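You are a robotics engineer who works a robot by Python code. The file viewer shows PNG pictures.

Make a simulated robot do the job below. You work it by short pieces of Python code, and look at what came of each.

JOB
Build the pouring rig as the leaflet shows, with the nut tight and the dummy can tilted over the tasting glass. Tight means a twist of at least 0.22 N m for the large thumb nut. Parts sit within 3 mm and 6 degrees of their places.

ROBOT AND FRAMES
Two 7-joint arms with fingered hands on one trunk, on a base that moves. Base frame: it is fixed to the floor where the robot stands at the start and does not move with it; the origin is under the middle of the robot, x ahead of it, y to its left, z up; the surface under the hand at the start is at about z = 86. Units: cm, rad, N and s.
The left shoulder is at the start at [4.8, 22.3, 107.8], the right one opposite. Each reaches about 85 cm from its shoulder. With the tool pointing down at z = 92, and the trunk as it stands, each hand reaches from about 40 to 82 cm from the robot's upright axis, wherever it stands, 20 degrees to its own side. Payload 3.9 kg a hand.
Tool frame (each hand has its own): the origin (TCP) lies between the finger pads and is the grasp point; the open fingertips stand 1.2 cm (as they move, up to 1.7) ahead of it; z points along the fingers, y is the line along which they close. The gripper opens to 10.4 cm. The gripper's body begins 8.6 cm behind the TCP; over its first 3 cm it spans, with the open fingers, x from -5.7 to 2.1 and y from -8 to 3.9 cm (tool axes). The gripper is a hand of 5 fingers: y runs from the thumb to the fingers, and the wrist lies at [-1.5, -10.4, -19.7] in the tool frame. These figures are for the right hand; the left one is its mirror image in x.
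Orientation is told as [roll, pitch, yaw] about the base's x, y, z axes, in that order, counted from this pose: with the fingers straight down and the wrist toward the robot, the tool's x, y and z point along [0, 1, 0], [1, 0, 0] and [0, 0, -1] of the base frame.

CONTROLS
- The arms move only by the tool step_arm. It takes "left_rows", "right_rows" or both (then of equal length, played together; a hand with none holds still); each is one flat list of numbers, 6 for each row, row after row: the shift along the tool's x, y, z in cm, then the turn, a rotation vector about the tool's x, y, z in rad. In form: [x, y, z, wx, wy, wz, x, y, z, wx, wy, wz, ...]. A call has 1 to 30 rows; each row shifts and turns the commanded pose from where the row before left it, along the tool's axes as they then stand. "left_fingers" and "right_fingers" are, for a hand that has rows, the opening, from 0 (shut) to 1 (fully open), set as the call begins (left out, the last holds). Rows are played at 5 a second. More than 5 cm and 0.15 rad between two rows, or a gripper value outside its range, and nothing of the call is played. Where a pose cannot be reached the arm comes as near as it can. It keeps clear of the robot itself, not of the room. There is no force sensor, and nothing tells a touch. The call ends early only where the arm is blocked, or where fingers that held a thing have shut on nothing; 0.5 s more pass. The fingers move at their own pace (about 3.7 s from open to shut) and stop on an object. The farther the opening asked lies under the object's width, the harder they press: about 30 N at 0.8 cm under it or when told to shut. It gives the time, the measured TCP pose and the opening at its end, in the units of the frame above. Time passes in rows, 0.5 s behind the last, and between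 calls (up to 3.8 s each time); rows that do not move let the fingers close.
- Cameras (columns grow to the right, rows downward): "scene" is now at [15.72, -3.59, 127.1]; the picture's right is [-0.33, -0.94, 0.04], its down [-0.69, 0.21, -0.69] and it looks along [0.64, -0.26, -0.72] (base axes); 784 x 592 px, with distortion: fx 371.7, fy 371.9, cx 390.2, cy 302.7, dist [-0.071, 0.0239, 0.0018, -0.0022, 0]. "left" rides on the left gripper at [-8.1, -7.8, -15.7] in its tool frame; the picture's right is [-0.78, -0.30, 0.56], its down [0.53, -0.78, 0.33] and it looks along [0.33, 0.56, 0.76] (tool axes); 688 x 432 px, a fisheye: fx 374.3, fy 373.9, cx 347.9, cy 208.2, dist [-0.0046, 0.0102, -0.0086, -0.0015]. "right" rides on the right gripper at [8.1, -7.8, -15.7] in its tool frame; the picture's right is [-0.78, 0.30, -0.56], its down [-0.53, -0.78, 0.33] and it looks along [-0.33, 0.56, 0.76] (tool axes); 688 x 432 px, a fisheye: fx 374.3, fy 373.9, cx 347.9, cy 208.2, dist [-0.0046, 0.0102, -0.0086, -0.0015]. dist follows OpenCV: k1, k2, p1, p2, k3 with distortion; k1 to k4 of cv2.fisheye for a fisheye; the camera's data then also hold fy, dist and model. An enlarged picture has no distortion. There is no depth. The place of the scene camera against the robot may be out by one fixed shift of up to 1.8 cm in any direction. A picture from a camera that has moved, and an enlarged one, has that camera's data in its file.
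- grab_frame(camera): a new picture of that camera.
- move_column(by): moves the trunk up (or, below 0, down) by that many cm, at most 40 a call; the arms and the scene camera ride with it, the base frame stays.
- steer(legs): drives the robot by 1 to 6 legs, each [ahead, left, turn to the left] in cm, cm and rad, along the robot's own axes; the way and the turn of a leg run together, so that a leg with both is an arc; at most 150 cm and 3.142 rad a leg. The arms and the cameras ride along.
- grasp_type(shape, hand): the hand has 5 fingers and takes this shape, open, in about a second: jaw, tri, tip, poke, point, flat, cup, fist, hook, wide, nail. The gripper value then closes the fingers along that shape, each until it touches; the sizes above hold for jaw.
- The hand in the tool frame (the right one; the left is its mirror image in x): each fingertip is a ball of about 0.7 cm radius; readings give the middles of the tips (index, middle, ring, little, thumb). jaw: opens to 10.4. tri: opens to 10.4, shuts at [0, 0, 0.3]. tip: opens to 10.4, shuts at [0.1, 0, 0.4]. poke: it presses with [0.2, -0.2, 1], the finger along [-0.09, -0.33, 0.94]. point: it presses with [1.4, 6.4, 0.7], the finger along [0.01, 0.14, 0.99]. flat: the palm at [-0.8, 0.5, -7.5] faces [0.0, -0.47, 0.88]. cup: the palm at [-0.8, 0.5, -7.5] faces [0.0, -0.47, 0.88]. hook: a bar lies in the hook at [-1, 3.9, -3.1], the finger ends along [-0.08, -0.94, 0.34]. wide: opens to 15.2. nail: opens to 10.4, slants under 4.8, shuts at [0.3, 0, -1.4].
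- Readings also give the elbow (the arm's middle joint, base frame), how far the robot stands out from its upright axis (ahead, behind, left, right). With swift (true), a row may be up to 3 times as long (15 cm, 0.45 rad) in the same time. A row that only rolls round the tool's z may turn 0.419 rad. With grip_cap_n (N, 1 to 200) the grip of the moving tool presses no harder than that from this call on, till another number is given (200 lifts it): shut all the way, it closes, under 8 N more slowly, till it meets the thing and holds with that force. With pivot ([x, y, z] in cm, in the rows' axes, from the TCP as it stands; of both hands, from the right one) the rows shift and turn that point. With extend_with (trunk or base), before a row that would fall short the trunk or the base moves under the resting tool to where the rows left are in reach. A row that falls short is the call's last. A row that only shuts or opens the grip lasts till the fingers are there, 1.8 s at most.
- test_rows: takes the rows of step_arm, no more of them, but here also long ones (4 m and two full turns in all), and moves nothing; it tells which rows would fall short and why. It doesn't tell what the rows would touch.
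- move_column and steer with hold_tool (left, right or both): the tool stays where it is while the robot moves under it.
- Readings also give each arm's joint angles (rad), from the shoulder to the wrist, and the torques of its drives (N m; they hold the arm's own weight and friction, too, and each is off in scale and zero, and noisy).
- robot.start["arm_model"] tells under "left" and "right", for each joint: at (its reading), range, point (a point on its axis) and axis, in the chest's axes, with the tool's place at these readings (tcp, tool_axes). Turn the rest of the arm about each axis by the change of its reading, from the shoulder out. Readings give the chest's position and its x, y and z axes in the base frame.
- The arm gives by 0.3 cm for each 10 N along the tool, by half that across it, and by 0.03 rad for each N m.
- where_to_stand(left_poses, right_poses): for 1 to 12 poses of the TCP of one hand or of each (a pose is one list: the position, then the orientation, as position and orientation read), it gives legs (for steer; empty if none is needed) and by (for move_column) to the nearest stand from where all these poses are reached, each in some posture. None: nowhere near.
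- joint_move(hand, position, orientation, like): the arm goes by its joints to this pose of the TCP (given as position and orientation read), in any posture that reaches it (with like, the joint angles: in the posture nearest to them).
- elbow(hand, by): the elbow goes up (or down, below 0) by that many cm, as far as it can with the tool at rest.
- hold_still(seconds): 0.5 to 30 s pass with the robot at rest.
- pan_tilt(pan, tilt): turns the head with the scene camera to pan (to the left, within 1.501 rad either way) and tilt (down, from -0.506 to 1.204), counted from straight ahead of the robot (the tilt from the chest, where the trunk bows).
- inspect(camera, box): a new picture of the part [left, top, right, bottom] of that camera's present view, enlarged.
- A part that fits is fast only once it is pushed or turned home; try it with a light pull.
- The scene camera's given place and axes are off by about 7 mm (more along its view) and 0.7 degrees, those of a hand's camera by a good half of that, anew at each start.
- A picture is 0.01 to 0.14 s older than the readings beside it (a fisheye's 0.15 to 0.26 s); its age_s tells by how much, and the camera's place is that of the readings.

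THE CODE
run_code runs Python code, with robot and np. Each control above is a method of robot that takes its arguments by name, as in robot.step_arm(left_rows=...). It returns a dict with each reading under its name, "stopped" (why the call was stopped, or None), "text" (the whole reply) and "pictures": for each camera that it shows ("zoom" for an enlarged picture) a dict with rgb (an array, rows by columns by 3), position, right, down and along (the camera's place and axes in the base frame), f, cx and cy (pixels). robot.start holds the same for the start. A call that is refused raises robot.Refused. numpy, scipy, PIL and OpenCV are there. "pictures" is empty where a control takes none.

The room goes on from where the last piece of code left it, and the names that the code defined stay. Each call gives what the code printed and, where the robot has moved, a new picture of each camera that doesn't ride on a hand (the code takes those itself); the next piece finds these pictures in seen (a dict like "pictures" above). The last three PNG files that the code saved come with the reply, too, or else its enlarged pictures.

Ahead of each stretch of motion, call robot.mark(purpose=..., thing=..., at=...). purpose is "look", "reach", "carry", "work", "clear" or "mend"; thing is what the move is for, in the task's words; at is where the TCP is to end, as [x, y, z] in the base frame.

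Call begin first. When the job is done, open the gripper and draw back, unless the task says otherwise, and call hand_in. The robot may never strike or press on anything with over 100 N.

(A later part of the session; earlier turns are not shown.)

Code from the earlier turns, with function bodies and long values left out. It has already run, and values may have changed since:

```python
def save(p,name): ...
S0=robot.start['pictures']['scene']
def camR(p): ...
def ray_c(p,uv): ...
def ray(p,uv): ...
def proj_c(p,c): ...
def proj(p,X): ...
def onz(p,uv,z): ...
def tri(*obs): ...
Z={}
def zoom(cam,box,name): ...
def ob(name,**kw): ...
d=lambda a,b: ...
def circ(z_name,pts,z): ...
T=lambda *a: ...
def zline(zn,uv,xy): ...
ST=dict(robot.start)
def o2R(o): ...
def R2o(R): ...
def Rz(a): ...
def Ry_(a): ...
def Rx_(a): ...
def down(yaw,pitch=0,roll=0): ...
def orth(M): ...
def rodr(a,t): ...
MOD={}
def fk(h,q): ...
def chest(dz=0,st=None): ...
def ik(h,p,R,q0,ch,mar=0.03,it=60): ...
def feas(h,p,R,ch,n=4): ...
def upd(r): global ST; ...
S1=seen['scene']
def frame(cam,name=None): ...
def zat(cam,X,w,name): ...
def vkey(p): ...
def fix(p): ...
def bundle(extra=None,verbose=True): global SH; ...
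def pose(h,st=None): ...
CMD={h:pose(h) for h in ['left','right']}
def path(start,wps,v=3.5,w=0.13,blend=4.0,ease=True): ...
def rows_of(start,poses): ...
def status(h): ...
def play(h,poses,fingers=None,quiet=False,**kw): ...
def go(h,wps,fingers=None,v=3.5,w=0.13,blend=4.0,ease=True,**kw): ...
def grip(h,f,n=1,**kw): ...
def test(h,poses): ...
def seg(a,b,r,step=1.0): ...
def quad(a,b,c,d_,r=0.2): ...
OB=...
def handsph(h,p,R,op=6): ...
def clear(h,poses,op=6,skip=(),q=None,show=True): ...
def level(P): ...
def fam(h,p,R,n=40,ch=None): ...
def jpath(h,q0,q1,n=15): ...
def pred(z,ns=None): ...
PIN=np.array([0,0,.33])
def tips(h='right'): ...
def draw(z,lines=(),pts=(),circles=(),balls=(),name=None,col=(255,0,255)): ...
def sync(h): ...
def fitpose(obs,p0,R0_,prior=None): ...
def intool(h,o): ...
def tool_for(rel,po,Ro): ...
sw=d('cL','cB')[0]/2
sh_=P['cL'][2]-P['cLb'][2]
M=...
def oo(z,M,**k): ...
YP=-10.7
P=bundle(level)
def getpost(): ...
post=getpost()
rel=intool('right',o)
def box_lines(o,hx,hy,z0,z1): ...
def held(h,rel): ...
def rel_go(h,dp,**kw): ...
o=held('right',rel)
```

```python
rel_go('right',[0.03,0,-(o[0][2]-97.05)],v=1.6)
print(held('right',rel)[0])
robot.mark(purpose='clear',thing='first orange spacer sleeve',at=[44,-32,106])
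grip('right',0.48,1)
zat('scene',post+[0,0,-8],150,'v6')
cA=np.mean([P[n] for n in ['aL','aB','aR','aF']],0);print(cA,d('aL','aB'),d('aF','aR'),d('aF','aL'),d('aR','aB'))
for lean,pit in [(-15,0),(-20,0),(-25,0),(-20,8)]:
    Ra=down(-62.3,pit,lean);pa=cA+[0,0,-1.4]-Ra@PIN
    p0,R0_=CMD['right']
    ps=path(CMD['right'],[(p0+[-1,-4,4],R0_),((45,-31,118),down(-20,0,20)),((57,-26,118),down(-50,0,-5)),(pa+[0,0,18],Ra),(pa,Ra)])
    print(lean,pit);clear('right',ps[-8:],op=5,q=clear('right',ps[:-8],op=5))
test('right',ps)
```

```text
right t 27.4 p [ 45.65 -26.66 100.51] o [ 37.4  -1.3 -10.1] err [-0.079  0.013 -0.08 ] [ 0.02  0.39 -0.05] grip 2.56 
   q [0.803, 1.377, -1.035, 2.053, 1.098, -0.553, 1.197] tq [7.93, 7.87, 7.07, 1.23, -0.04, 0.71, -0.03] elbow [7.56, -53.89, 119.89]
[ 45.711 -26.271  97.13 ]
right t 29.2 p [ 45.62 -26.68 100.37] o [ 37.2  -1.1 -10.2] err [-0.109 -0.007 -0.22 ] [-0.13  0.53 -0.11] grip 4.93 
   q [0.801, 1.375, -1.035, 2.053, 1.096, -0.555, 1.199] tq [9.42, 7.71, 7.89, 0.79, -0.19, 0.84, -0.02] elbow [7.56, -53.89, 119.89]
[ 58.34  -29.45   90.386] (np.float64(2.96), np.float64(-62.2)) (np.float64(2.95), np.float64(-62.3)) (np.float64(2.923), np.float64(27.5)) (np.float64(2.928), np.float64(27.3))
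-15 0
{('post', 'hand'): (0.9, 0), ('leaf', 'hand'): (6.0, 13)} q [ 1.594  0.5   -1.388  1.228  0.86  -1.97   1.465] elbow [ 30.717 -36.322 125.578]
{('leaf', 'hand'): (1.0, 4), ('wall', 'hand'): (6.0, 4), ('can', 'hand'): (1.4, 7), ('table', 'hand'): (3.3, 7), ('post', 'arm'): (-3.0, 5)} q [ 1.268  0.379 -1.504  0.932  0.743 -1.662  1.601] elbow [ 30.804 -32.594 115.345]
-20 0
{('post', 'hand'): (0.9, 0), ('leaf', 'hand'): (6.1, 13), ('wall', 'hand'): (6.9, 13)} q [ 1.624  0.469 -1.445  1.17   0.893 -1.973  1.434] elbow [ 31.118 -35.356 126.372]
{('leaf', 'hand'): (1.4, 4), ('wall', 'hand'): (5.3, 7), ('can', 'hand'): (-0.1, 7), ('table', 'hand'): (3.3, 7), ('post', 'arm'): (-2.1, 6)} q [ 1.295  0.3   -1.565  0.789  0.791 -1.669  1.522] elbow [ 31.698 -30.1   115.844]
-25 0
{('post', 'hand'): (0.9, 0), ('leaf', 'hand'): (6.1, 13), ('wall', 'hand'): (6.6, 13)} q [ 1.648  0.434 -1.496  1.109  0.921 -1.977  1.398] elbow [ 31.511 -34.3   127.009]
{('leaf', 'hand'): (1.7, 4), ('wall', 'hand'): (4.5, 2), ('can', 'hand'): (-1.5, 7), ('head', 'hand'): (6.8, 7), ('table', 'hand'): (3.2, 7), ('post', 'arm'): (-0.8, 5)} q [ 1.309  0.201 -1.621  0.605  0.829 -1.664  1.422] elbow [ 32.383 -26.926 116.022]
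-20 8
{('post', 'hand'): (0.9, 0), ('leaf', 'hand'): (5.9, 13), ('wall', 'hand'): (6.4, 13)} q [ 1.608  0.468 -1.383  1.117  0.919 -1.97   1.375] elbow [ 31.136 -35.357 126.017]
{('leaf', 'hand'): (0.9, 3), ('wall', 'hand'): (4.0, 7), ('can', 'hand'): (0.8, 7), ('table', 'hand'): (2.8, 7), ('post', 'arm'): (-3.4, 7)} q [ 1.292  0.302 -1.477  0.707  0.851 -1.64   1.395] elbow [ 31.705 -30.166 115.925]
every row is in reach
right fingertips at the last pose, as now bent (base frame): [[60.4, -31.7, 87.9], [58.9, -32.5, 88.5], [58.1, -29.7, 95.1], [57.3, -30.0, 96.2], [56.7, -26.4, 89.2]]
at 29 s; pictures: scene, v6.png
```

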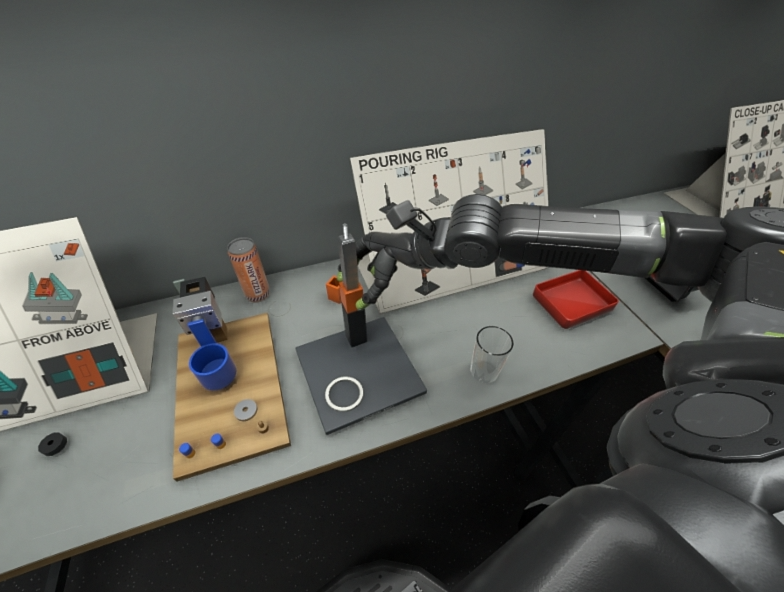

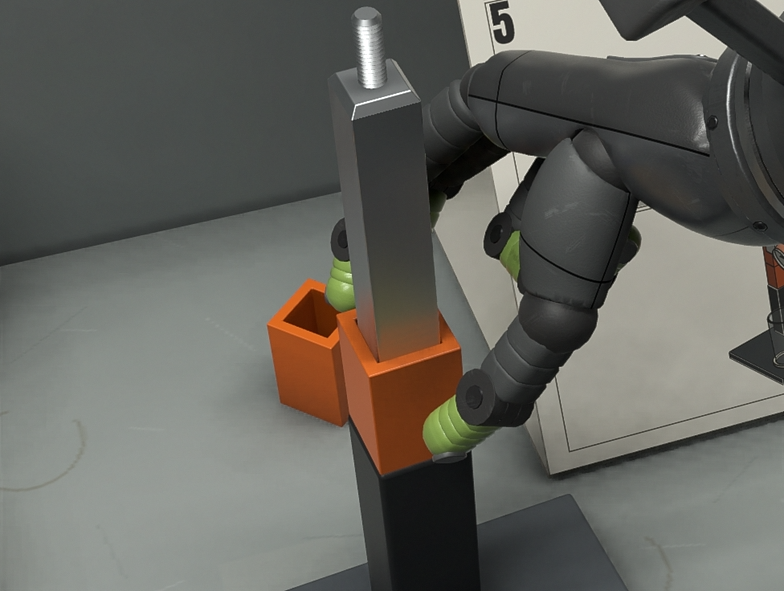

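```python
print('foot',onz(fix(S0),(90,562),2),onz(fix(S0),(0,540),2),onz(fix(S0),(660,585),2),onz(fix(S1),(560,500),2))
print('base',[onz(fix(Z['R2']),uv,20).round(0) for uv in[(20,233),(55,262),(100,330),(100,375),(60,415)]])
CH0=chest()
def chest_at(x,y,hd,dz=0):
    b=np.array(ST['robot x, y, heading']);Rr=Rz(hd-np.degrees(b[2]));c=chest()
    return Rr@(c[0]-[b[0],b[1],0])+[x,y,dz],Rr@c[1]
SHAPE='tri'
def handsph(h,p,R,op=6):
    s=1 if h=='right' else -1;y=op/2+.7
    fs=[(0.9,0),(-.9,0)] if SHAPE!='jaw' else [(0.7,0),(-1.1,0),(-2.8,-.3),(-4.4,-1.5)]
    S=[seg((-1.5,-11,-20.5),(-1.5,-8,-16.5),4.0,2),seg((-1.5,-8,-16.5),(-1.5,-5.3,-12.9),3.2,2),[[8.6,-8.6,-16.9,2.5]],seg((8,-8,-16),(0,-6.5,-14.5),1.2),
      seg((0,-3,-11),(0,2.5,-8),2.4),seg((-3.5,-3,-11),(-3.5,2.5,-8),2.3),seg((0.3,-3,-9),(0.3,-y-.5,-3),1.5),seg((0,-y-.5,-3),(0,-y,0.2),.9)]
    for x,dz in fs: S+=[seg((x,3,-7.5),(x,max(y+1,3.5),-3.5+dz),1.0),seg((x,max(y+1,3.5),-3.5+dz),(x,y,.3+dz),.9)]
    if SHAPE!='jaw': S+=[seg((x,2.5,-7.5),(x,1.5,-3),1.0) for x in(-2.8,-4.6)]
    S=np.vstack(S);S[:,0]*=s;S[:,:3]=S[:,:3]@R.T+p;return S
def dists(h,p,R,pts,op):
    o={}
    for part,S in [('h',handsph(h,p,R,op)),('a',seg(pts[3],pts[5],4.0,2))]:
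        for n,O in OB.items():
            o[n+'-'+part]=round(float((np.linalg.norm(S[:,None,:3]-O[None,:,:3],axis=2)-S[:,None,3]-O[None,:,3]).min()),1)
    return {k:v for k,v in o.items() if v<6}
qB=np.array([1.2,.6,-1.2,1.2,.9,-1.4,1.3])
def yawrange(p,ch,y0=0):
    q0,ok,_=ik('right',p,down(y0),qB,ch);out=[]
    if not ok: return None
    for sg in [-1,1]:
        q=q0;y=y0
        while abs(y)<300:
            q2,ok,pts=ik('right',p,down(y+5*sg),q,ch,mar=.06)
            if not ok or abs(q2-q).max()>.3 or q2[3]<.35: break
            y+=5*sg;q=q2
        out.append(y)
    return out
for b in [(5,15,0),(8,20,0),(10,20,0),(8,25,0),(12,20,-10),(12,25,-10),(14,25,-16)]:
    ch=chest_at(*b);print(b,'edge dist',30.7-(b[0]*.962-b[1]*.272))
    for lean in [0,-8,-15]:
        Ra=down(-62.3,0,lean);pa=cA+[0,0,-1.4]-Ra@PIN
        q,ok,pts=ik('right',pa,Ra,qB,ch);print('   ',lean,ok,q.round(2),dists('right',pa,Ra,pts,4.6))
    print('    screw',yawrange((45.7,-26.3,113),ch),'nut',yawrange((55.6,23.3,87.5),ch,30),'glass',yawrange((27.3,-41.6,94),ch),'ring',yawrange((37,-18.8,95),ch,30),'head',yawrange((57.7,-4.4,99),ch,30))
```

```text
foot [54.907 63.499  2.   ] [68.55  87.833  2.   ] [ -1.608 -85.696   2.   ] [  1.884 -77.303   2.   ]
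base [array([16., 21., 20.]), array([20.,  6., 20.]), array([ 18., -17.,  20.]), array([  9., -25.,  20.]), array([ -8., -25.,  20.])]
(5, 15, 0) edge dist 29.97
    0 True [ 1.06  0.93 -1.28  1.41  0.64 -1.42  1.66] {'post-h': 2.7, 'leaf-h': 0.5, 'post-a': -2.8}
    -8 True [ 1.12  0.84 -1.33  1.3   0.66 -1.52  1.56] {'post-h': 5.1, 'leaf-h': 1.4, 'can-h': 3.7, 'post-a': -2.2}
    -15 True [ 1.16  0.77 -1.37  1.19  0.67 -1.59  1.48] {'leaf-h': 2.3, 'can-h': 1.6, 'post-a': -1.6}
    screw [-145, 155] nut [-55, 115] glass [-5, 300] ring [-10, 225] head [-145, 175]
(8, 20, 0) edge dist 28.444
    0 True [ 1.01  1.06 -1.25  1.47  0.66 -1.34  1.62] {'post-h': 2.7, 'leaf-h': 0.5, 'post-a': -2.2}
    -8 True [ 1.07  0.98 -1.3   1.37  0.67 -1.46  1.52] {'post-h': 5.1, 'leaf-h': 1.4, 'can-h': 3.7, 'post-a': -1.4}
    -15 True [ 1.12  0.91 -1.35  1.28  0.67 -1.54  1.45] {'leaf-h': 2.3, 'can-h': 1.6, 'post-a': -0.8}
    screw [-65, 140] nut [-95, 145] glass [-20, 300] ring [-15, 215] head [-125, 195]
(10, 20, 0) edge dist 26.52
    0 True [ 0.98  1.12 -1.25  1.55  0.66 -1.35  1.65] {'post-h': 2.7, 'leaf-h': 0.5, 'post-a': -2.4}
    -8 True [ 1.05  1.04 -1.3   1.47  0.67 -1.47  1.56] {'post-h': 5.1, 'leaf-h': 1.4, 'can-h': 3.7, 'post-a': -1.7}
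    -15 True [ 1.09  0.97 -1.34  1.38  0.67 -1.56  1.48] {'leaf-h': 2.3, 'can-h': 1.6, 'post-a': -1.3}
    screw [-65, 140] nut [-105, 165] glass [-20, 300] ring [30, 220] head [-120, 200]
(8, 25, 0) edge dist 29.804000000000002
    0 True [ 1.    1.1  -1.23  1.35  0.7  -1.24  1.51] {'post-h': 2.7, 'leaf-h': 0.5, 'post-a': -1.1}
    -8 True [ 1.07  1.02 -1.28  1.27  0.69 -1.35  1.42] {'post-h': 5.1, 'leaf-h': 1.4, 'can-h': 3.7, 'post-a': -0.1}
    -15 True [ 1.11  0.95 -1.33  1.18  0.68 -1.44  1.34] {'leaf-h': 2.3, 'can-h': 1.6, 'post-a': 0.9}
    screw [-75, 120] nut [-120, 160] glass [-25, 130] ring [20, 200] head [-140, 185]
(12, 20, -10) edge dist 24.596
    0 True [ 1.06  0.91 -1.29  1.47  0.62 -1.37  1.57] {'post-h': 2.7, 'leaf-h': 0.5, 'post-a': -2.2}
    -8 True [ 1.12  0.83 -1.34  1.38  0.63 -1.48  1.49] {'post-h': 5.1, 'leaf-h': 1.4, 'can-h': 3.7, 'post-a': -1.4}
    -15 True [ 1.16  0.75 -1.39  1.28  0.64 -1.55  1.42] {'leaf-h': 2.3, 'can-h': 1.6, 'post-a': -0.8}
    screw [-155, 150] nut [-70, 145] glass [-15, 150] ring [-15, 215] head [-125, 195]
(12, 25, -10) edge dist 25.956
    0 True [ 1.06  0.94 -1.27  1.35  0.65 -1.27  1.46] {'post-h': 2.7, 'leaf-h': 0.5, 'post-a': -1.1}
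    -8 True [ 1.12  0.86 -1.32  1.27  0.65 -1.37  1.39] {'post-h': 5.1, 'leaf-h': 1.4, 'can-h': 3.7, 'post-a': -0.1}
    -15 True [ 1.16  0.79 -1.37  1.18  0.64 -1.45  1.32] {'leaf-h': 2.3, 'can-h': 1.6, 'post-a': 0.9}
    screw [-155, 125] nut [-105, 165] glass [-25, 130] ring [-125, 200] head [-145, 185]
(14, 25, -16) edge dist 24.032
    0 True [ 1.09  0.84 -1.29  1.33  0.63 -1.27  1.43] {'post-h': 2.7, 'leaf-h': 0.5, 'post-a': -0.9}
    -8 True [ 1.15  0.76 -1.34  1.24  0.63 -1.37  1.36] {'post-h': 5.1, 'leaf-h': 1.4, 'can-h': 3.7, 'post-a': 0.1}
    -15 True [ 1.18  0.68 -1.39  1.15  0.63 -1.45  1.29] {'leaf-h': 2.3, 'can-h': 1.6, 'post-a': 1.1}
    screw [-170, 125] nut [-85, 155] glass [-25, 130] ring [-125, 200] head [-135, 185]
at 29 s; pictures: none, as the robot has not moved
```

```python
def swivels(h,p,R,ch,q0,step=0.08,n=25):
    q,ok,pts=ik(h,p,R,q0,ch);out=[]
    if not ok: return out
    out.append((q,pts));m=MOD[h]
    for sg in[1,-1]:
        q=out[0][0];prev=None
        for _ in range(n):
            x,Rx,pp,axs=fk(h,q);J=np.r_[np.cross(axs,x-pp).T/30,axs.T];nv=np.linalg.svd(J)[2][-1]
            if prev is None: nv=nv*sg*np.sign(nv[2])
            elif nv@prev<0: nv=-nv
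            prev=nv;q2=q+2*step*nv
            if (q2<m['lo']+.05).any() or (q2>m['hi']-.05).any(): break
            q,ok,pts=ik(h,p,R,q2,ch)
            if not ok: break
            out.append((q,pts))
    return out
for b in [(0,0,0,0),(0,0,0,3),(6,0,0,3),(5,15,0,0),(5,15,0,3),(10,15,0,3),(12,20,-10,0),(12,20,-10,3),(12,25,-10,3),(14,32,-10,0)]:
    ch=chest_at(*b);print(b)
    for yaw,lean in [(-62.3,-10),(-72,-10)]:
        Ra=down(yaw,0,lean);pa=cA+[0,0,-1.1]-Ra@PIN
        sw_=swivels('right',pa,Ra,ch,qB)
        q,pts=max(sw_,key=lambda s:s[1][3][2]);print('   ',yaw,lean,q.round(2),pts[3].round(0),dists('right',pa,Ra,pts,4.6))
for yaw in[27.4,40]:
  for lean in [0,10,20]:
    for pit in [-10,0,10]:
        Ra=down(yaw,pit,lean);pa=cA+[0,0,-1.1]-Ra@PIN;q,ok,pts=ik('right',pa,Ra,qB,chest());print(yaw,lean,pit,ok,dists('right',pa,Ra,pts,4.6))
```

```text
(0, 0, 0, 0)
    -62.3 -10 [ 1.69  0.27 -2.48  1.05  1.52 -1.2   1.89] [ 33. -30. 127.] {'post-h': 5.6, 'leaf-h': 1.6, 'can-h': 3.4, 'post-a': 0.0}
    -72 -10 [ 1.64  0.23 -2.46  0.92  1.6  -1.3   1.93] [ 33. -29. 125.] {'leaf-h': 1.5, 'wall-h': 4.6, 'can-h': 2.7, 'post-a': 0.4}
(0, 0, 0, 3)
    -62.3 -10 [ 1.62  0.24 -2.49  0.99  1.52 -1.17  1.89] [ 33. -29. 128.] {'post-h': 5.6, 'leaf-h': 1.6, 'can-h': 3.4, 'post-a': 0.5}
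    -72 -10 [ 1.57  0.2  -2.47  0.85  1.6  -1.26  1.92] [ 33. -28. 126.] {'leaf-h': 1.5, 'wall-h': 4.6, 'can-h': 2.7, 'post-a': 0.9}
(6, 0, 0, 3)
    -62.3 -10 [ 1.7   0.37 -2.47  1.35  1.36 -1.22  2.13] [ 38. -33. 130.] {'post-h': 5.6, 'leaf-h': 1.6, 'can-h': 3.4, 'post-a': 1.1}
    -72 -10 [ 1.67  0.34 -2.44  1.25  1.46 -1.3   2.17] [ 38. -32. 129.] {'leaf-h': 1.5, 'wall-h': 4.6, 'can-h': 2.7, 'post-a': 1.8}
(5, 15, 0, 0)
    -62.3 -10 [ 1.77  0.65 -2.51  1.28  1.3  -1.1   1.84] [ 33. -26. 128.] {'post-h': 5.6, 'leaf-h': 1.6, 'can-h': 3.4, 'post-a': 1.4}
    -72 -10 [ 1.73  0.6  -2.49  1.18  1.4  -1.18  1.9 ] [ 34. -25. 127.] {'leaf-h': 1.5, 'wall-h': 4.6, 'can-h': 2.7, 'post-a': 2.1}
(5, 15, 0, 3)
    -62.3 -10 [ 1.65  0.66 -2.41  1.22  1.22 -1.1   1.85] [ 33. -26. 128.] {'post-h': 5.6, 'leaf-h': 1.6, 'can-h': 3.4, 'post-a': 1.3}
    -72 -10 [ 1.66  0.57 -2.5   1.12  1.4  -1.13  1.91] [ 34. -24. 129.] {'leaf-h': 1.5, 'wall-h': 4.6, 'can-h': 2.7, 'post-a': 2.7}
(10, 15, 0, 3)
    -62.3 -10 [ 1.7   0.79 -2.41  1.47  1.08 -1.17  1.97] [ 35. -30. 129.] {'post-h': 5.6, 'leaf-h': 1.6, 'can-h': 3.4, 'post-a': 0.9}
    -72 -10 [ 1.73  0.7  -2.5   1.39  1.26 -1.18  2.07] [ 37. -28. 130.] {'leaf-h': 1.5, 'wall-h': 4.6, 'can-h': 2.7, 'post-a': 2.5}
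(12, 20, -10, 0)
    -62.3 -10 [ 1.74  0.66 -2.41  1.36  1.16 -1.1   1.79] [ 32. -26. 128.] {'post-h': 5.6, 'leaf-h': 1.6, 'can-h': 3.4, 'post-a': 1.3}
    -72 -10 [ 1.76  0.56 -2.5   1.27  1.33 -1.13  1.88] [ 34. -23. 128.] {'leaf-h': 1.5, 'wall-h': 4.6, 'can-h': 2.7, 'post-a': 2.8}
(12, 20, -10, 3)
    -62.3 -10 [ 1.67  0.63 -2.42  1.3   1.15 -1.06  1.83] [ 33. -25. 129.] {'post-h': 5.6, 'leaf-h': 1.6, 'can-h': 3.4, 'post-a': 1.9}
    -72 -10 [ 1.65  0.58 -2.41  1.22  1.25 -1.14  1.89] [ 34. -24. 128.] {'leaf-h': 1.5, 'wall-h': 4.6, 'can-h': 2.7, 'post-a': 2.7}
(12, 25, -10, 3)
    -62.3 -10 [ 1.65  0.68 -2.43  1.19  1.17 -0.98  1.7 ] [ 32. -21. 128.] {'post-h': 5.6, 'leaf-h': 1.6, 'can-h': 3.4, 'post-a': 2.8}
    -72 -10 [ 1.63  0.62 -2.41  1.1   1.28 -1.06  1.76] [ 33. -20. 128.] {'leaf-h': 1.5, 'wall-h': 4.6, 'can-h': 2.7, 'post-a': 3.7}
(14, 32, -10, 0)
    -62.3 -10 [ 1.7   0.81 -2.41  1.15  1.19 -0.93  1.51] [ 30. -17. 126.] {'post-h': 5.6, 'leaf-h': 1.6, 'can-h': 3.4, 'post-a': 3.6}
    -72 -10 [ 1.67  0.75 -2.4   1.06  1.28 -1.02  1.59] [ 32. -16. 126.] {'leaf-h': 1.5, 'wall-h': 4.6, 'can-h': 2.7, 'post-a': 4.7}
27.4 0 -10 True {'post-h': -2.1, 'leaf-h': -0.8, 'post-a': 5.5}
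27.4 0 0 True {'post-h': -2.8, 'leaf-h': 0.0, 'wall-h': 5.2, 'post-a': 4.7}
27.4 0 10 True {'post-h': 0.2, 'leaf-h': 1.4, 'wall-h': 4.2, 'post-a': 4.2, 'leaf-a': 4.7}
27.4 10 -10 True {'post-h': -0.2, 'leaf-h': -2.0, 'wall-h': 5.2, 'leaf-a': 5.0}
27.4 10 0 True {'post-h': -0.6, 'leaf-h': -1.0, 'wall-h': 4.2, 'leaf-a': 4.0}
27.4 10 10 True {'post-h': 1.5, 'leaf-h': -0.8, 'wall-h': 3.3, 'leaf-a': 2.3}
27.4 20 -10 True {'post-h': 2.8, 'leaf-h': -1.8, 'wall-h': 4.2, 'leaf-a': 2.5}
27.4 20 0 True {'post-h': 2.6, 'leaf-h': -2.4, 'wall-h': 3.4, 'leaf-a': 1.5}
27.4 20 10 True {'post-h': 3.9, 'leaf-h': -3.0, 'wall-h': 2.7, 'leaf-a': 0.0}
40 0 -10 True {'post-h': 0.4, 'leaf-h': -1.2, 'leaf-a': 5.2}
40 0 0 True {'post-h': -1.7, 'leaf-h': 0.1, 'wall-h': 5.1, 'leaf-a': 4.6}
40 0 10 True {'post-h': -1.1, 'leaf-h': 1.0, 'wall-h': 4.3, 'post-a': 5.2, 'leaf-a': 3.4}
40 10 -10 True {'post-h': 2.6, 'leaf-h': -1.8, 'wall-h': 4.7, 'leaf-a': 2.4}
40 10 0 True {'post-h': 1.2, 'leaf-h': -2.2, 'wall-h': 3.9, 'leaf-a': 1.8}
40 10 10 True {'post-h': 1.6, 'leaf-h': -1.5, 'wall-h': 3.3, 'leaf-a': 0.7}
40 20 -10 True {'post-h': 5.4, 'leaf-h': -2.7, 'wall-h': 3.6, 'leaf-a': -0.5}
40 20 0 True {'post-h': 4.5, 'leaf-h': -2.8, 'wall-h': 3.0, 'leaf-a': -1.1}
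40 20 10 True {'post-h': 4.7, 'leaf-h': -3.8, 'wall-h': 2.4, 'leaf-a': -2.0, 'wall-a': 4.8}
at 29 s; pictures: none, as the robot has not moved
```

```python
for b in [(0,0,0,0),(5,16,0,0)]:
    ch=chest_at(*b);print(b)
    for yaw,pit,lean in [(-62.3,-10,-10),(-62.3,-15,-10),(-70,-10,-10),(-70,-14,-10),(-70,-14,-15),(-75,-10,-10),(-75,-14,-6)]:
        Ra=down(yaw,pit,lean);pa=cA+[0,0,-1.3]-Ra@PIN
        sw_=swivels('right',pa,Ra,ch,qB)
        for tq in [-1.4,-2.4]:
            q,pts=min(sw_,key=lambda s:abs(s[0][2]-tq));print('   ',yaw,pit,lean,q.round(2),pts[3].round(0),dists('right',pa,Ra,pts,4.6))
```

```text
(0, 0, 0, 0)
    -62.3 -10 -10 [ 1.19  0.41 -1.45  1.09  0.5  -1.72  1.74] [ 30. -34. 113.] {'post-h': 5.2, 'leaf-h': 2.6, 'can-h': 2.7, 'head-h': 4.9, 'post-a': -1.9}
    -62.3 -10 -10 [ 1.64  0.25 -2.42  1.09  1.29 -1.34  2.05] [ 33. -29. 125.] {'post-h': 5.2, 'leaf-h': 2.6, 'can-h': 2.7, 'head-h': 4.9, 'post-a': 0.5}
    -62.3 -15 -10 [ 1.13  0.38 -1.37  1.1   0.34 -1.77  1.74] [ 29. -33. 111.] {'post-h': 4.8, 'leaf-h': 3.0, 'can-h': 2.7, 'head-h': 3.4, 'post-a': -0.7, 'head-a': 5.8}
    -62.3 -15 -10 [ 1.62  0.21 -2.44  1.1   1.24 -1.38  2.12] [ 33. -28. 125.] {'post-h': 4.8, 'leaf-h': 3.0, 'can-h': 2.7, 'head-h': 3.4, 'post-a': 1.4, 'head-a': 5.8}
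    -70 -10 -10 [ 1.2   0.34 -1.43  0.96  0.53 -1.77  1.8 ] [ 30. -31. 113.] {'post-h': 5.8, 'leaf-h': 2.7, 'can-h': 1.4, 'post-a': -1.7}
    -70 -10 -10 [ 1.6   0.2  -2.4   0.96  1.38 -1.41  2.05] [ 33. -28. 124.] {'post-h': 5.8, 'leaf-h': 2.7, 'can-h': 1.4, 'post-a': 1.0}
    -70 -14 -10 [ 1.15  0.31 -1.35  0.96  0.38 -1.81  1.78] [ 30. -31. 112.] {'post-h': 5.6, 'leaf-h': 3.2, 'can-h': 1.1, 'head-h': 5.0, 'post-a': -0.6, 'head-a': 5.1}
    -70 -14 -10 [ 1.58  0.17 -2.42  0.96  1.34 -1.44  2.1 ] [ 33. -27. 123.] {'post-h': 5.6, 'leaf-h': 3.2, 'can-h': 1.1, 'head-h': 5.0, 'post-a': 1.6, 'head-a': 5.1}
    -70 -14 -15 [ 1.17  0.24 -1.37  0.81  0.4  -1.81  1.71] [ 31. -28. 112.] {'leaf-h': 3.6, 'can-h': -0.4, 'head-h': 4.2, 'post-a': -0.1, 'head-a': 4.4}
    -70 -14 -15 [ 1.55  0.11 -2.45  0.81  1.42 -1.48  1.97] [ 34. -25. 122.] {'leaf-h': 3.6, 'can-h': -0.4, 'head-h': 4.2, 'post-a': 2.4, 'head-a': 4.4}
    -75 -10 -10 [ 1.21  0.3  -1.42  0.87  0.54 -1.79  1.83] [ 31. -30. 113.] {'leaf-h': 2.8, 'wall-h': 5.2, 'can-h': 0.7, 'post-a': -1.5}
    -75 -10 -10 [ 1.57  0.17 -2.39  0.87  1.43 -1.45  2.05] [ 33. -27. 123.] {'leaf-h': 2.8, 'wall-h': 5.2, 'can-h': 0.7, 'post-a': 1.2}
    -75 -14 -6 [ 1.18  0.33 -1.43  0.96  0.47 -1.81  1.92] [ 30. -31. 113.] {'post-h': 5.3, 'leaf-h': 3.1, 'can-h': 1.4, 'head-h': 5.2, 'post-a': -0.9, 'head-a': 5.3}
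    -75 -14 -6 [ 1.58  0.19 -2.39  0.96  1.33 -1.46  2.19] [ 33. -27. 123.] {'post-h': 5.3, 'leaf-h': 3.1, 'can-h': 1.4, 'head-h': 5.2, 'post-a': 1.4, 'head-a': 5.3}
(5, 16, 0, 0)
    -62.3 -10 -10 [ 1.12  0.83 -1.41  1.34  0.5  -1.57  1.66] [ 27. -29. 115.] {'post-h': 5.2, 'leaf-h': 2.6, 'can-h': 2.7, 'head-h': 4.9, 'post-a': 0.0}
    -62.3 -10 -10 [ 1.71  0.66 -2.46  1.34  1.05 -1.22  2.02] [ 33. -25. 127.] {'post-h': 5.2, 'leaf-h': 2.6, 'can-h': 2.7, 'head-h': 4.9, 'post-a': 2.3}
    -62.3 -15 -10 [ 1.11  0.81 -1.44  1.36  0.42 -1.61  1.72] [ 27. -29. 114.] {'post-h': 4.8, 'leaf-h': 3.0, 'can-h': 2.7, 'head-h': 3.4, 'post-a': 1.0, 'head-a': 5.8}
    -62.3 -15 -10 [ 1.65  0.68 -2.36  1.36  0.91 -1.33  2.07] [ 32. -26. 125.] {'post-h': 4.8, 'leaf-h': 3.0, 'can-h': 2.7, 'head-h': 3.4, 'post-a': 2.4, 'head-a': 5.8}
    -70 -10 -10 [ 1.13  0.77 -1.39  1.25  0.53 -1.65  1.72] [ 29. -28. 114.] {'post-h': 5.8, 'leaf-h': 2.7, 'can-h': 1.4, 'post-a': 0.2}
    -70 -10 -10 [ 1.68  0.61 -2.43  1.25  1.15 -1.28  2.04] [ 33. -24. 126.] {'post-h': 5.8, 'leaf-h': 2.7, 'can-h': 1.4, 'post-a': 2.8}
    -70 -14 -10 [ 1.13  0.75 -1.42  1.26  0.47 -1.67  1.76] [ 29. -27. 114.] {'post-h': 5.6, 'leaf-h': 3.2, 'can-h': 1.1, 'head-h': 5.0, 'post-a': 0.9, 'head-a': 5.1}
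    -70 -14 -10 [ 1.67  0.59 -2.45  1.26  1.1  -1.32  2.11] [ 34. -23. 126.] {'post-h': 5.6, 'leaf-h': 3.2, 'can-h': 1.1, 'head-h': 5.0, 'post-a': 3.5, 'head-a': 5.1}
    -70 -14 -15 [ 1.15  0.7  -1.45  1.17  0.49 -1.71  1.7 ] [ 30. -26. 114.] {'leaf-h': 3.6, 'can-h': -0.4, 'head-h': 4.2, 'post-a': 1.2, 'head-a': 4.4}
    -70 -14 -15 [ 1.61  0.57 -2.36  1.17  1.11 -1.41  1.99] [ 34. -23. 124.] {'leaf-h': 3.6, 'can-h': -0.4, 'head-h': 4.2, 'post-a': 3.6, 'head-a': 4.3}
    -75 -10 -10 [ 1.14  0.73 -1.39  1.18  0.54 -1.69  1.76] [ 29. -27. 114.] {'leaf-h': 2.8, 'wall-h': 5.2, 'can-h': 0.7, 'post-a': 0.3}
    -75 -10 -10 [ 1.66  0.58 -2.42  1.18  1.21 -1.33  2.06] [ 34. -23. 126.] {'leaf-h': 2.8, 'wall-h': 5.2, 'can-h': 0.7, 'post-a': 3.2}
    -75 -14 -6 [ 1.11  0.76 -1.39  1.27  0.46 -1.69  1.85] [ 29. -27. 114.] {'post-h': 5.3, 'leaf-h': 3.1, 'can-h': 1.4, 'head-h': 5.2, 'post-a': 0.9, 'head-a': 5.3}
    -75 -14 -6 [ 1.66  0.6  -2.43  1.27  1.1  -1.34  2.2 ] [ 34. -24. 126.] {'post-h': 5.3, 'leaf-h': 3.1, 'can-h': 1.4, 'head-h': 5.2, 'post-a': 3.3, 'head-a': 5.3}
at 29 s; pictures: none, as the robot has not moved
```

```python
for b in [(10,26,-5,0),(13,28,-8,0),(12,30,0,0),(16,32,-10,0)]:
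    ch=chest_at(*b);print(b,'edge dist',30.7-(b[0]*.962-b[1]*.272))
    for yaw,pit,lean in [(-62.3,0,-12),(-65,-6,-10),(-65,-10,-9)]:
        Ra=down(yaw,pit,lean);pa=cA+[0,0,-1.3]-Ra@PIN
        sw_=swivels('right',pa,Ra,ch,qB)
        for tq in [-1.4,-2.0,-2.4]:
            q,pts=min(sw_,key=lambda s:abs(s[0][2]-tq));print('   ',yaw,pit,lean,q.round(2),pts[3].round(0),dists('right',pa,Ra,pts,4.6))
    print('    screw',yawrange((45.7,-26.3,113),ch),'nut',yawrange((55.6,23.3,87.5),ch,30),'glass',yawrange((27.3,-41.6,94),ch),'ring',yawrange((37,-18.8,95),ch,30),'head',yawrange((57.7,-4.4,99),ch,30),'headpost',yawrange((42.2,-25.6,117),ch,30))
```

```text
(10, 26, -5, 0) edge dist 28.152
    -62.3 0 -12 [ 1.19  0.91 -1.45  1.2   0.73 -1.37  1.38] [ 27. -23. 117.] {'leaf-h': 1.9, 'can-h': 2.6, 'post-a': 0.8}
    -62.3 0 -12 [ 1.54  0.87 -2.06  1.19  1.01 -1.18  1.54] [ 29. -22. 123.] {'leaf-h': 1.9, 'can-h': 2.6, 'post-a': 1.8}
    -62.3 0 -12 [ 1.71  0.78 -2.42  1.19  1.2  -1.04  1.62] [ 31. -21. 126.] {'leaf-h': 1.9, 'can-h': 2.6, 'post-a': 2.9}
    -65 -6 -10 [ 1.1   0.92 -1.35  1.27  0.57 -1.42  1.5 ] [ 26. -23. 115.] {'post-h': 5.7, 'leaf-h': 2.2, 'can-h': 2.4, 'post-a': 1.7}
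    -65 -6 -10 [ 1.47  0.9  -1.96  1.27  0.84 -1.26  1.69] [ 28. -23. 122.] {'post-h': 5.7, 'leaf-h': 2.2, 'can-h': 2.4, 'post-a': 2.2}
    -65 -6 -10 [ 1.71  0.78 -2.44  1.27  1.07 -1.08  1.82] [ 31. -20. 126.] {'post-h': 5.7, 'leaf-h': 2.2, 'can-h': 2.4, 'post-a': 3.6}
    -65 -10 -9 [ 1.09  0.93 -1.37  1.32  0.49 -1.42  1.57] [ 26. -23. 115.] {'post-h': 5.2, 'leaf-h': 2.5, 'can-h': 2.5, 'head-h': 5.4, 'post-a': 2.4}
    -65 -10 -9 [ 1.46  0.91 -1.98  1.32  0.75 -1.28  1.78] [ 28. -23. 121.] {'post-h': 5.2, 'leaf-h': 2.5, 'can-h': 2.5, 'head-h': 5.4, 'post-a': 2.6}
    -65 -10 -9 [ 1.71  0.78 -2.46  1.32  0.97 -1.11  1.94] [ 31. -20. 126.] {'post-h': 5.2, 'leaf-h': 2.5, 'can-h': 2.5, 'head-h': 5.4, 'post-a': 3.9}
    screw [-75, 120] nut [-115, 165] glass [-30, 125] ring [-125, 195] head [-135, 185] headpost [-65, 85]
(13, 28, -8, 0) edge dist 25.81
    -62.3 0 -12 [ 1.19  0.93 -1.45  1.23  0.72 -1.35  1.36] [ 27. -22. 117.] {'leaf-h': 1.9, 'can-h': 2.6, 'post-a': 1.2}
    -62.3 0 -12 [ 1.54  0.89 -2.06  1.23  0.99 -1.17  1.52] [ 29. -21. 123.] {'leaf-h': 1.9, 'can-h': 2.6, 'post-a': 2.1}
    -62.3 0 -12 [ 1.72  0.8  -2.42  1.23  1.17 -1.02  1.61] [ 31. -20. 127.] {'leaf-h': 1.9, 'can-h': 2.6, 'post-a': 3.1}
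    -65 -6 -10 [ 1.1   0.94 -1.35  1.31  0.56 -1.39  1.48] [ 26. -22. 115.] {'post-h': 5.7, 'leaf-h': 2.2, 'can-h': 2.4, 'post-a': 2.0}
    -65 -6 -10 [ 1.47  0.92 -1.96  1.31  0.81 -1.24  1.67] [ 28. -22. 122.] {'post-h': 5.7, 'leaf-h': 2.2, 'can-h': 2.4, 'post-a': 2.5}
    -65 -6 -10 [ 1.72  0.8  -2.44  1.31  1.03 -1.06  1.82] [ 31. -20. 127.] {'post-h': 5.7, 'leaf-h': 2.2, 'can-h': 2.4, 'post-a': 3.8}
    -65 -10 -9 [ 1.08  0.95 -1.37  1.36  0.48 -1.4   1.56] [ 25. -22. 115.] {'post-h': 5.2, 'leaf-h': 2.5, 'can-h': 2.5, 'head-h': 5.4, 'post-a': 2.7}
    -65 -10 -9 [ 1.46  0.93 -1.98  1.36  0.72 -1.26  1.76] [ 28. -22. 121.] {'post-h': 5.2, 'leaf-h': 2.5, 'can-h': 2.5, 'head-h': 5.4, 'post-a': 2.9}
    -65 -10 -9 [ 1.66  0.84 -2.34  1.36  0.87 -1.14  1.89] [ 30. -21. 125.] {'post-h': 5.2, 'leaf-h': 2.5, 'can-h': 2.5, 'head-h': 5.4, 'post-a': 3.7}
    screw [-80, 115] nut [-105, 215] glass [-35, 115] ring [-130, 195] head [-140, 190] headpost [-70, 80]
(12, 30, 0, 0) edge dist 27.316
    -62.3 0 -12 [ 1.12  1.14 -1.41  1.28  0.75 -1.3   1.37] [ 27. -21. 118.] {'leaf-h': 1.9, 'can-h': 2.6, 'post-a': 1.5}
    -62.3 0 -12 [ 1.53  1.11 -2.03  1.28  0.95 -1.15  1.5 ] [ 29. -21. 123.] {'leaf-h': 1.9, 'can-h': 2.6, 'post-a': 2.3}
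    -62.3 0 -12 [ 1.74  1.03 -2.4   1.28  1.09 -1.04  1.58] [ 31. -20. 126.] {'leaf-h': 1.9, 'can-h': 2.6, 'post-a': 3.1}
    -65 -6 -10 [ 1.1   1.15 -1.43  1.36  0.64 -1.32  1.54] [ 27. -21. 118.] {'post-h': 5.7, 'leaf-h': 2.2, 'can-h': 2.4, 'post-a': 2.3}
    -65 -6 -10 [ 1.52  1.12 -2.05  1.36  0.82 -1.19  1.69] [ 29. -21. 123.] {'post-h': 5.7, 'leaf-h': 2.2, 'can-h': 2.4, 'post-a': 2.9}
    -65 -6 -10 [ 1.74  1.03 -2.42  1.36  0.95 -1.08  1.79] [ 31. -20. 126.] {'post-h': 5.7, 'leaf-h': 2.2, 'can-h': 2.4, 'post-a': 3.7}
    -65 -10 -9 [ 1.09  1.16 -1.45  1.4   0.56 -1.33  1.62] [ 26. -22. 118.] {'post-h': 5.2, 'leaf-h': 2.5, 'can-h': 2.5, 'head-h': 5.4, 'post-a': 2.9}
    -65 -10 -9 [ 1.43  1.14 -1.95  1.4   0.7  -1.24  1.75] [ 28. -21. 122.] {'post-h': 5.2, 'leaf-h': 2.5, 'can-h': 2.5, 'head-h': 5.4, 'post-a': 3.1}
    -65 -10 -9 [ 1.74  1.04 -2.44  1.4   0.85 -1.11  1.9 ] [ 31. -20. 126.] {'post-h': 5.2, 'leaf-h': 2.5, 'can-h': 2.5, 'head-h': 5.4, 'post-a': 4.0}
    screw [-85, 85] nut [-95, 225] glass [-105, 85] ring [10, 190] head [-130, 190] headpost [-195, 75]
(16, 32, -10, 0) edge dist 24.012
    -62.3 0 -12 [ 1.17  0.98 -1.43  1.22  0.73 -1.28  1.29] [ 27. -19. 117.] {'leaf-h': 1.9, 'can-h': 2.6, 'post-a': 2.1}
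    -62.3 0 -12 [ 1.54  0.94 -2.06  1.22  0.98 -1.11  1.45] [ 29. -19. 123.] {'leaf-h': 1.9, 'can-h': 2.6, 'post-a': 2.9}
    -62.3 0 -12 [ 1.72  0.85 -2.42  1.22  1.14 -0.97  1.54] [ 31. -17. 126.] {'leaf-h': 1.9, 'can-h': 2.6, 'post-a': 3.8}
    -65 -6 -10 [ 1.16  1.   -1.46  1.3   0.61 -1.3   1.46] [ 26. -19. 117.] {'post-h': 5.7, 'leaf-h': 2.2, 'can-h': 2.4, 'post-a': 2.9}
    -65 -6 -10 [ 1.46  0.97 -1.95  1.3   0.79 -1.18  1.61] [ 28. -19. 122.] {'post-h': 5.7, 'leaf-h': 2.2, 'can-h': 2.4, 'post-a': 3.2}
    -65 -6 -10 [ 1.72  0.86 -2.44  1.3   0.99 -1.01  1.76] [ 31. -18. 126.] {'post-h': 5.7, 'leaf-h': 2.2, 'can-h': 2.4, 'post-a': 4.3}
    -65 -10 -9 [ 1.06  1.   -1.35  1.35  0.49 -1.32  1.5 ] [ 25. -19. 116.] {'post-h': 5.2, 'leaf-h': 2.5, 'can-h': 2.5, 'head-h': 5.4, 'post-a': 3.6}
    -65 -10 -9 [ 1.45  0.98 -1.97  1.35  0.7  -1.19  1.71] [ 28. -19. 122.] {'post-h': 5.2, 'leaf-h': 2.5, 'can-h': 2.5, 'head-h': 5.4, 'post-a': 3.7}
    -65 -10 -9 [ 1.72  0.86 -2.46  1.35  0.88 -1.04  1.88] [ 31. -18. 126.] {'post-h': 5.2, 'leaf-h': 2.5, 'can-h': 2.5, 'head-h': 5.4, 'post-a': 4.7}
    screw [-85, 105] nut [-95, 225] glass [-40, 55] ring [5, 180] head [-135, 185] headpost [-75, 70]
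at 29 s; pictures: none, as the robot has not moved
```

```python
p0,R0_=CMD['right']
ps=path(CMD['right'],[(p0+[-1,-5,4],R0_),((43,-40,118),down(-35,-4,8))],blend=3)
clear('right',ps,op=5);test('right',ps)
robot.mark(purpose='clear',thing='first orange spacer sleeve',at=[43,-40,118])
play('right',ps)
robot.mark(purpose='reach',thing='second orange spacer sleeve',at=[58.3,-29.4,89.3])
r=upd(robot.steer(legs=[[9,27,0]]));print(r['text'])
```

```text
{('post', 'hand'): (0.9, 0)} q [ 1.247  1.34  -0.776  2.086  1.077 -1.678  1.217] elbow [  9.88  -53.899 123.122]
every row is in reach
right fingertips at the last pose, as now bent (base frame): [[46.1, -40.9, 117.7], [45.1, -42.4, 117.5], [40.3, -42.0, 122.9], [39.4, -42.8, 123.4], [40.3, -37.9, 117.2]]
right t 32.2 p [ 42.91 -39.94 117.75] o [  8.   -3.8 -35. ] err [-0.09  0.06 -0.25] [ 0.1   0.2  -0.01] grip 4.94 
   q [1.29, 1.353, -0.827, 2.096, 1.089, -1.67, 1.232] tq [8.97, 2.82, 6.83, -1.13, -0.76, 0.34, 0.06] elbow [9.81, -53.99, 123.49]
t: 34.7
left_position: [66.77, 44.91, 117.13]
left_orientation: [0.001, 0.002, -0.003]
left_grip_width: 10.36
left_shape: jaw
left_fingertips: [[-0.54, 5.77, 0.3], [1.1, 5.89, 0.41], [2.83, 5.97, -0.01], [4.33, 5.72, -1.89], [0.08, -5.9, 0.15]]
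left_joint angles: [1.429, 0.548, -0.934, 1.541, 0.909, -1.676, 0.738]
left_joint torques: [14.87, 0.15, 5.27, 0.71, -0.73, 0.88, -0.09]
left_elbow: [38.98, 65.71, 121.52]
right_position: [51.5, -12.02, 117.7]
right_orientation: [0.135, -0.063, -0.614]
right_grip_width: 4.94
right_shape: tri
right_fingertips: [[0.88, 3.2, 0.42], [-0.89, 3.28, 0.35], [-2.51, -0.71, -5.46], [-3.69, -0.89, -6.2], [0.02, -3.25, 0.33]]
right_joint angles: [1.292, 1.351, -0.827, 2.098, 1.089, -1.672, 1.232]
right_joint torques: [8.88, 3.8, 7.04, -1.76, -0.61, 0.39, -0.01]
right_elbow: [18.05, -26.15, 123.78]
trunk travel left (down, up): [-35.9, 3.2]
robot x, y, heading: [8.54, 28.14, -0.006]
stands out: [65.6, 32.7, 46.0, 61.2]
chest position: [6.15, 27.88, 124.56]
chest axes: [[1.0, -0.0047, -0.0064], [0.0047, 1.0, -0.0001], [0.0064, 0.0, 1.0]]
head pan, tilt: [-0.62, 0.801]
at 35 s; pictures: scene
```

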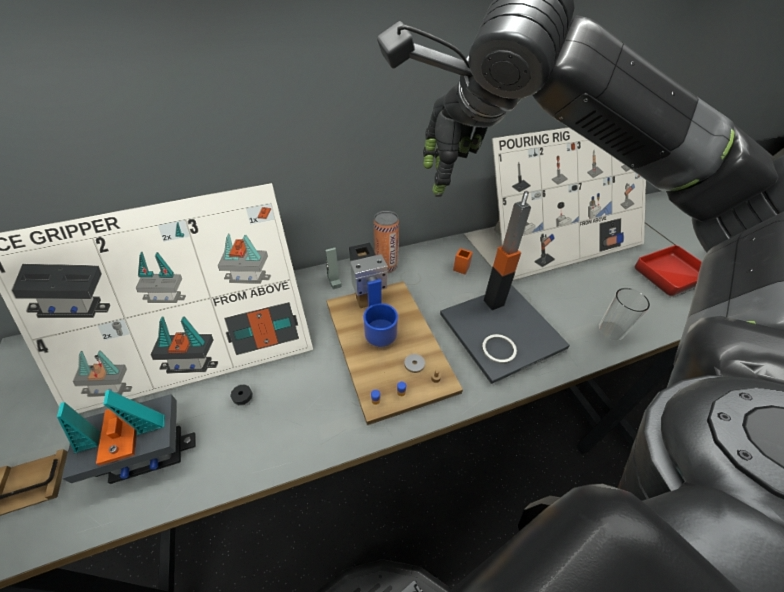

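```python
sync('right');sync('left')
for k in ['k0','k1','k2']: P.pop(k,None)
frame('right','R4');pred('R4')
zat('scene',[47,-26,100],170,'w1');pred('w1');zat('scene',[50,-2,92],220,'w2');pred('w2')
```

```text
R4 {'aB': (349, 259), 'aF': (349, 287), 'aFb': (335, 295), 'aL': (336, 271), 'aLb': (323, 280), 'aR': (362, 275), 'bBL': (141, 254), 'bBR': (200, 266), 'bFL': (135, 287), 'bFR': (196, 299), 'cB': (461, 369), 'cF': (461, 395), 'cFb': (442, 397), 'cL': (451, 381), 'cLb': (433, 384), 'cR': (470, 383), 'hL': (148, 274), 'hR': (187, 282), 'kBL': (158, 218), 'kBR': (196, 226), 'pBL': (267, 350), 'pBR': (384, 345), 'stud': (483, 333), 'stud2': (484, 332), 'tBL': (458, 330), 'tFL': (461, 347), 'tFR': (473, 345), 'tab1': (255, 183), 'tab2': (264, 182), 'uBL': (453, 329), 'uFL': (458, 350), 'uFR': (473, 348), 'wBL': (118, 247), 'wBR': (242, 271), 'wash': (187, 423)}
w1 {'aB': (197, 282), 'aF': (234, 334), 'aFb': (220, 401), 'aL': (177, 317), 'aLb': (165, 383), 'aR': (253, 300), 'cB': (729, 403), 'cF': (778, 465), 'cFb': (740, 532), 'cL': (711, 439), 'cLb': (677, 506), 'pBL': (109, 562), 'pBR': (429, 447), 'stud': (502, 26), 'stud2': (503, 24), 'tBL': (454, 75), 'tFL': (482, 97), 'tFR': (518, 87), 'uBL': (443, 81), 'uFL': (479, 108), 'uFR': (524, 95)}
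w2 {'aB': (660, 6), 'aF': (689, 47), 'aFb': (678, 100), 'aL': (644, 33), 'aLb': (635, 86), 'aR': (704, 20), 'bBL': (270, 55), 'bBR': (382, 30), 'bFL': (289, 97), 'bFR': (402, 71), 'hL': (300, 73), 'hR': (374, 56), 'kBL': (266, 4), 'pBL': (591, 228), 'pFL': (776, 477), 'peg': (579, 444), 'pin1': (362, 520), 'pin2': (455, 490), 'wBL': (188, 192), 'wBR': (460, 125), 'wFR': (671, 508), 'wash': (500, 411)}
at 35 s; pictures: R4.png, w1.png, w2.png
```

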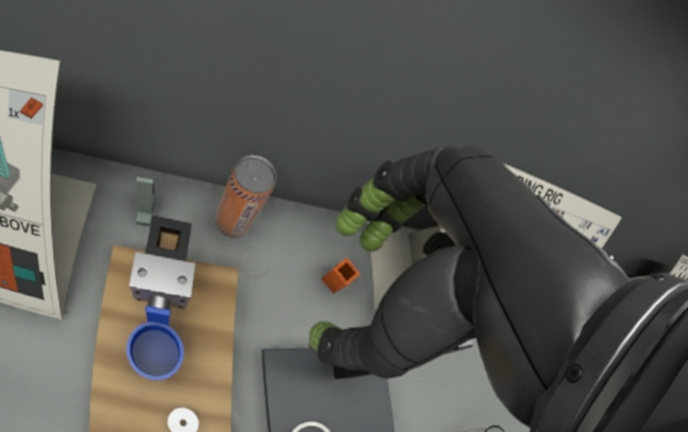

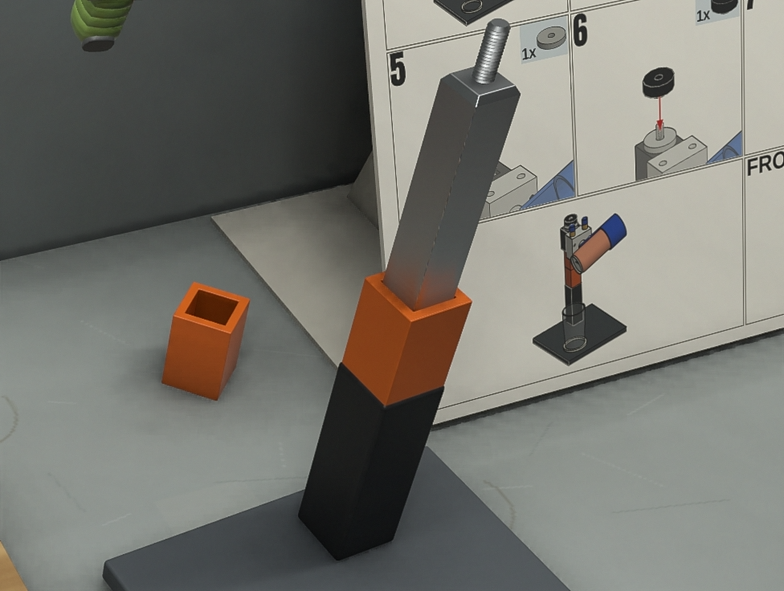

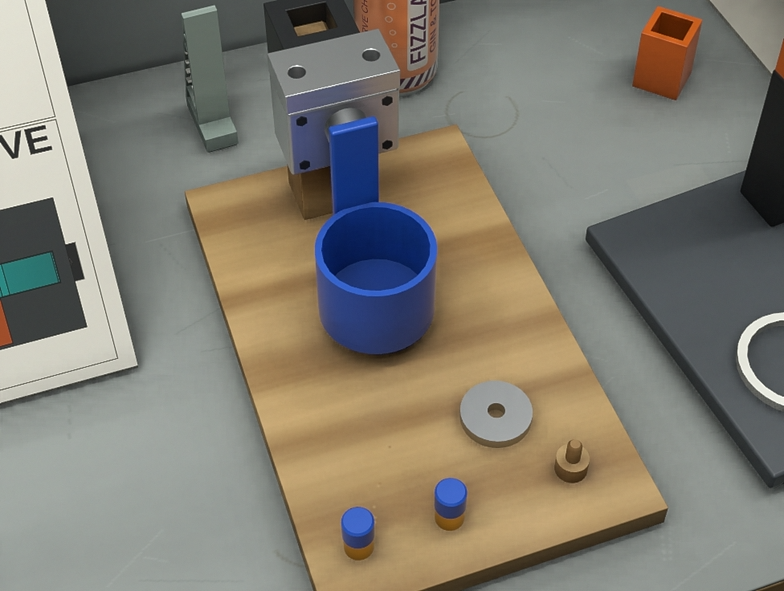

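```python
ob('w1',aB=(193,282),aF=(230,333),aFb=(217,400),aL=(173,316),aLb=(162,383),aR=(250,299),pBL=(104,562),pBR=(427,447),stud2=(499,24),tBL=(450,74),tFL=(479,96),tFR=(515,85),uFL=(476,107))
ob('w2',hL=(296.5,72),hR=(371,55),bBL=(267,54),bBR=(379,29),bFL=(286,96),bFR=(399,70),pBL=(587,228),pin1=(358,519),pin2=(451,490),wBL=(185,192),wBR=(457,125),wFR=(667,509),wash=(496,410.5),peg=(575,444))
zat('right',[57,-4,98],170,'w3');pred('w3');zat('right',[58,-26,88],140,'w4');pred('w4');zat('right',[69,-16,94],110,'w5');pred('w5')
```

```text
w3 {'bBL': (336, 183), 'bBR': (536, 210), 'bFL': (307, 287), 'bFR': (517, 307), 'hL': (357, 242), 'hR': (493, 257), 'kBL': (400, 75), 'kBR': (528, 97), 'wBL': (248, 164), 'wBR': (662, 218)}
w4 {'aB': (479, 209), 'aF': (480, 339), 'aFb': (416, 378), 'aL': (418, 262), 'aLb': (359, 307), 'aR': (538, 283), 'pBL': (82, 664), 'pBR': (645, 628)}
w5 {'kBR': (30, 525), 'tab1': (403, 266), 'tab2': (454, 264)}
at 35 s; pictures: w3.png, w4.png, w5.png
```

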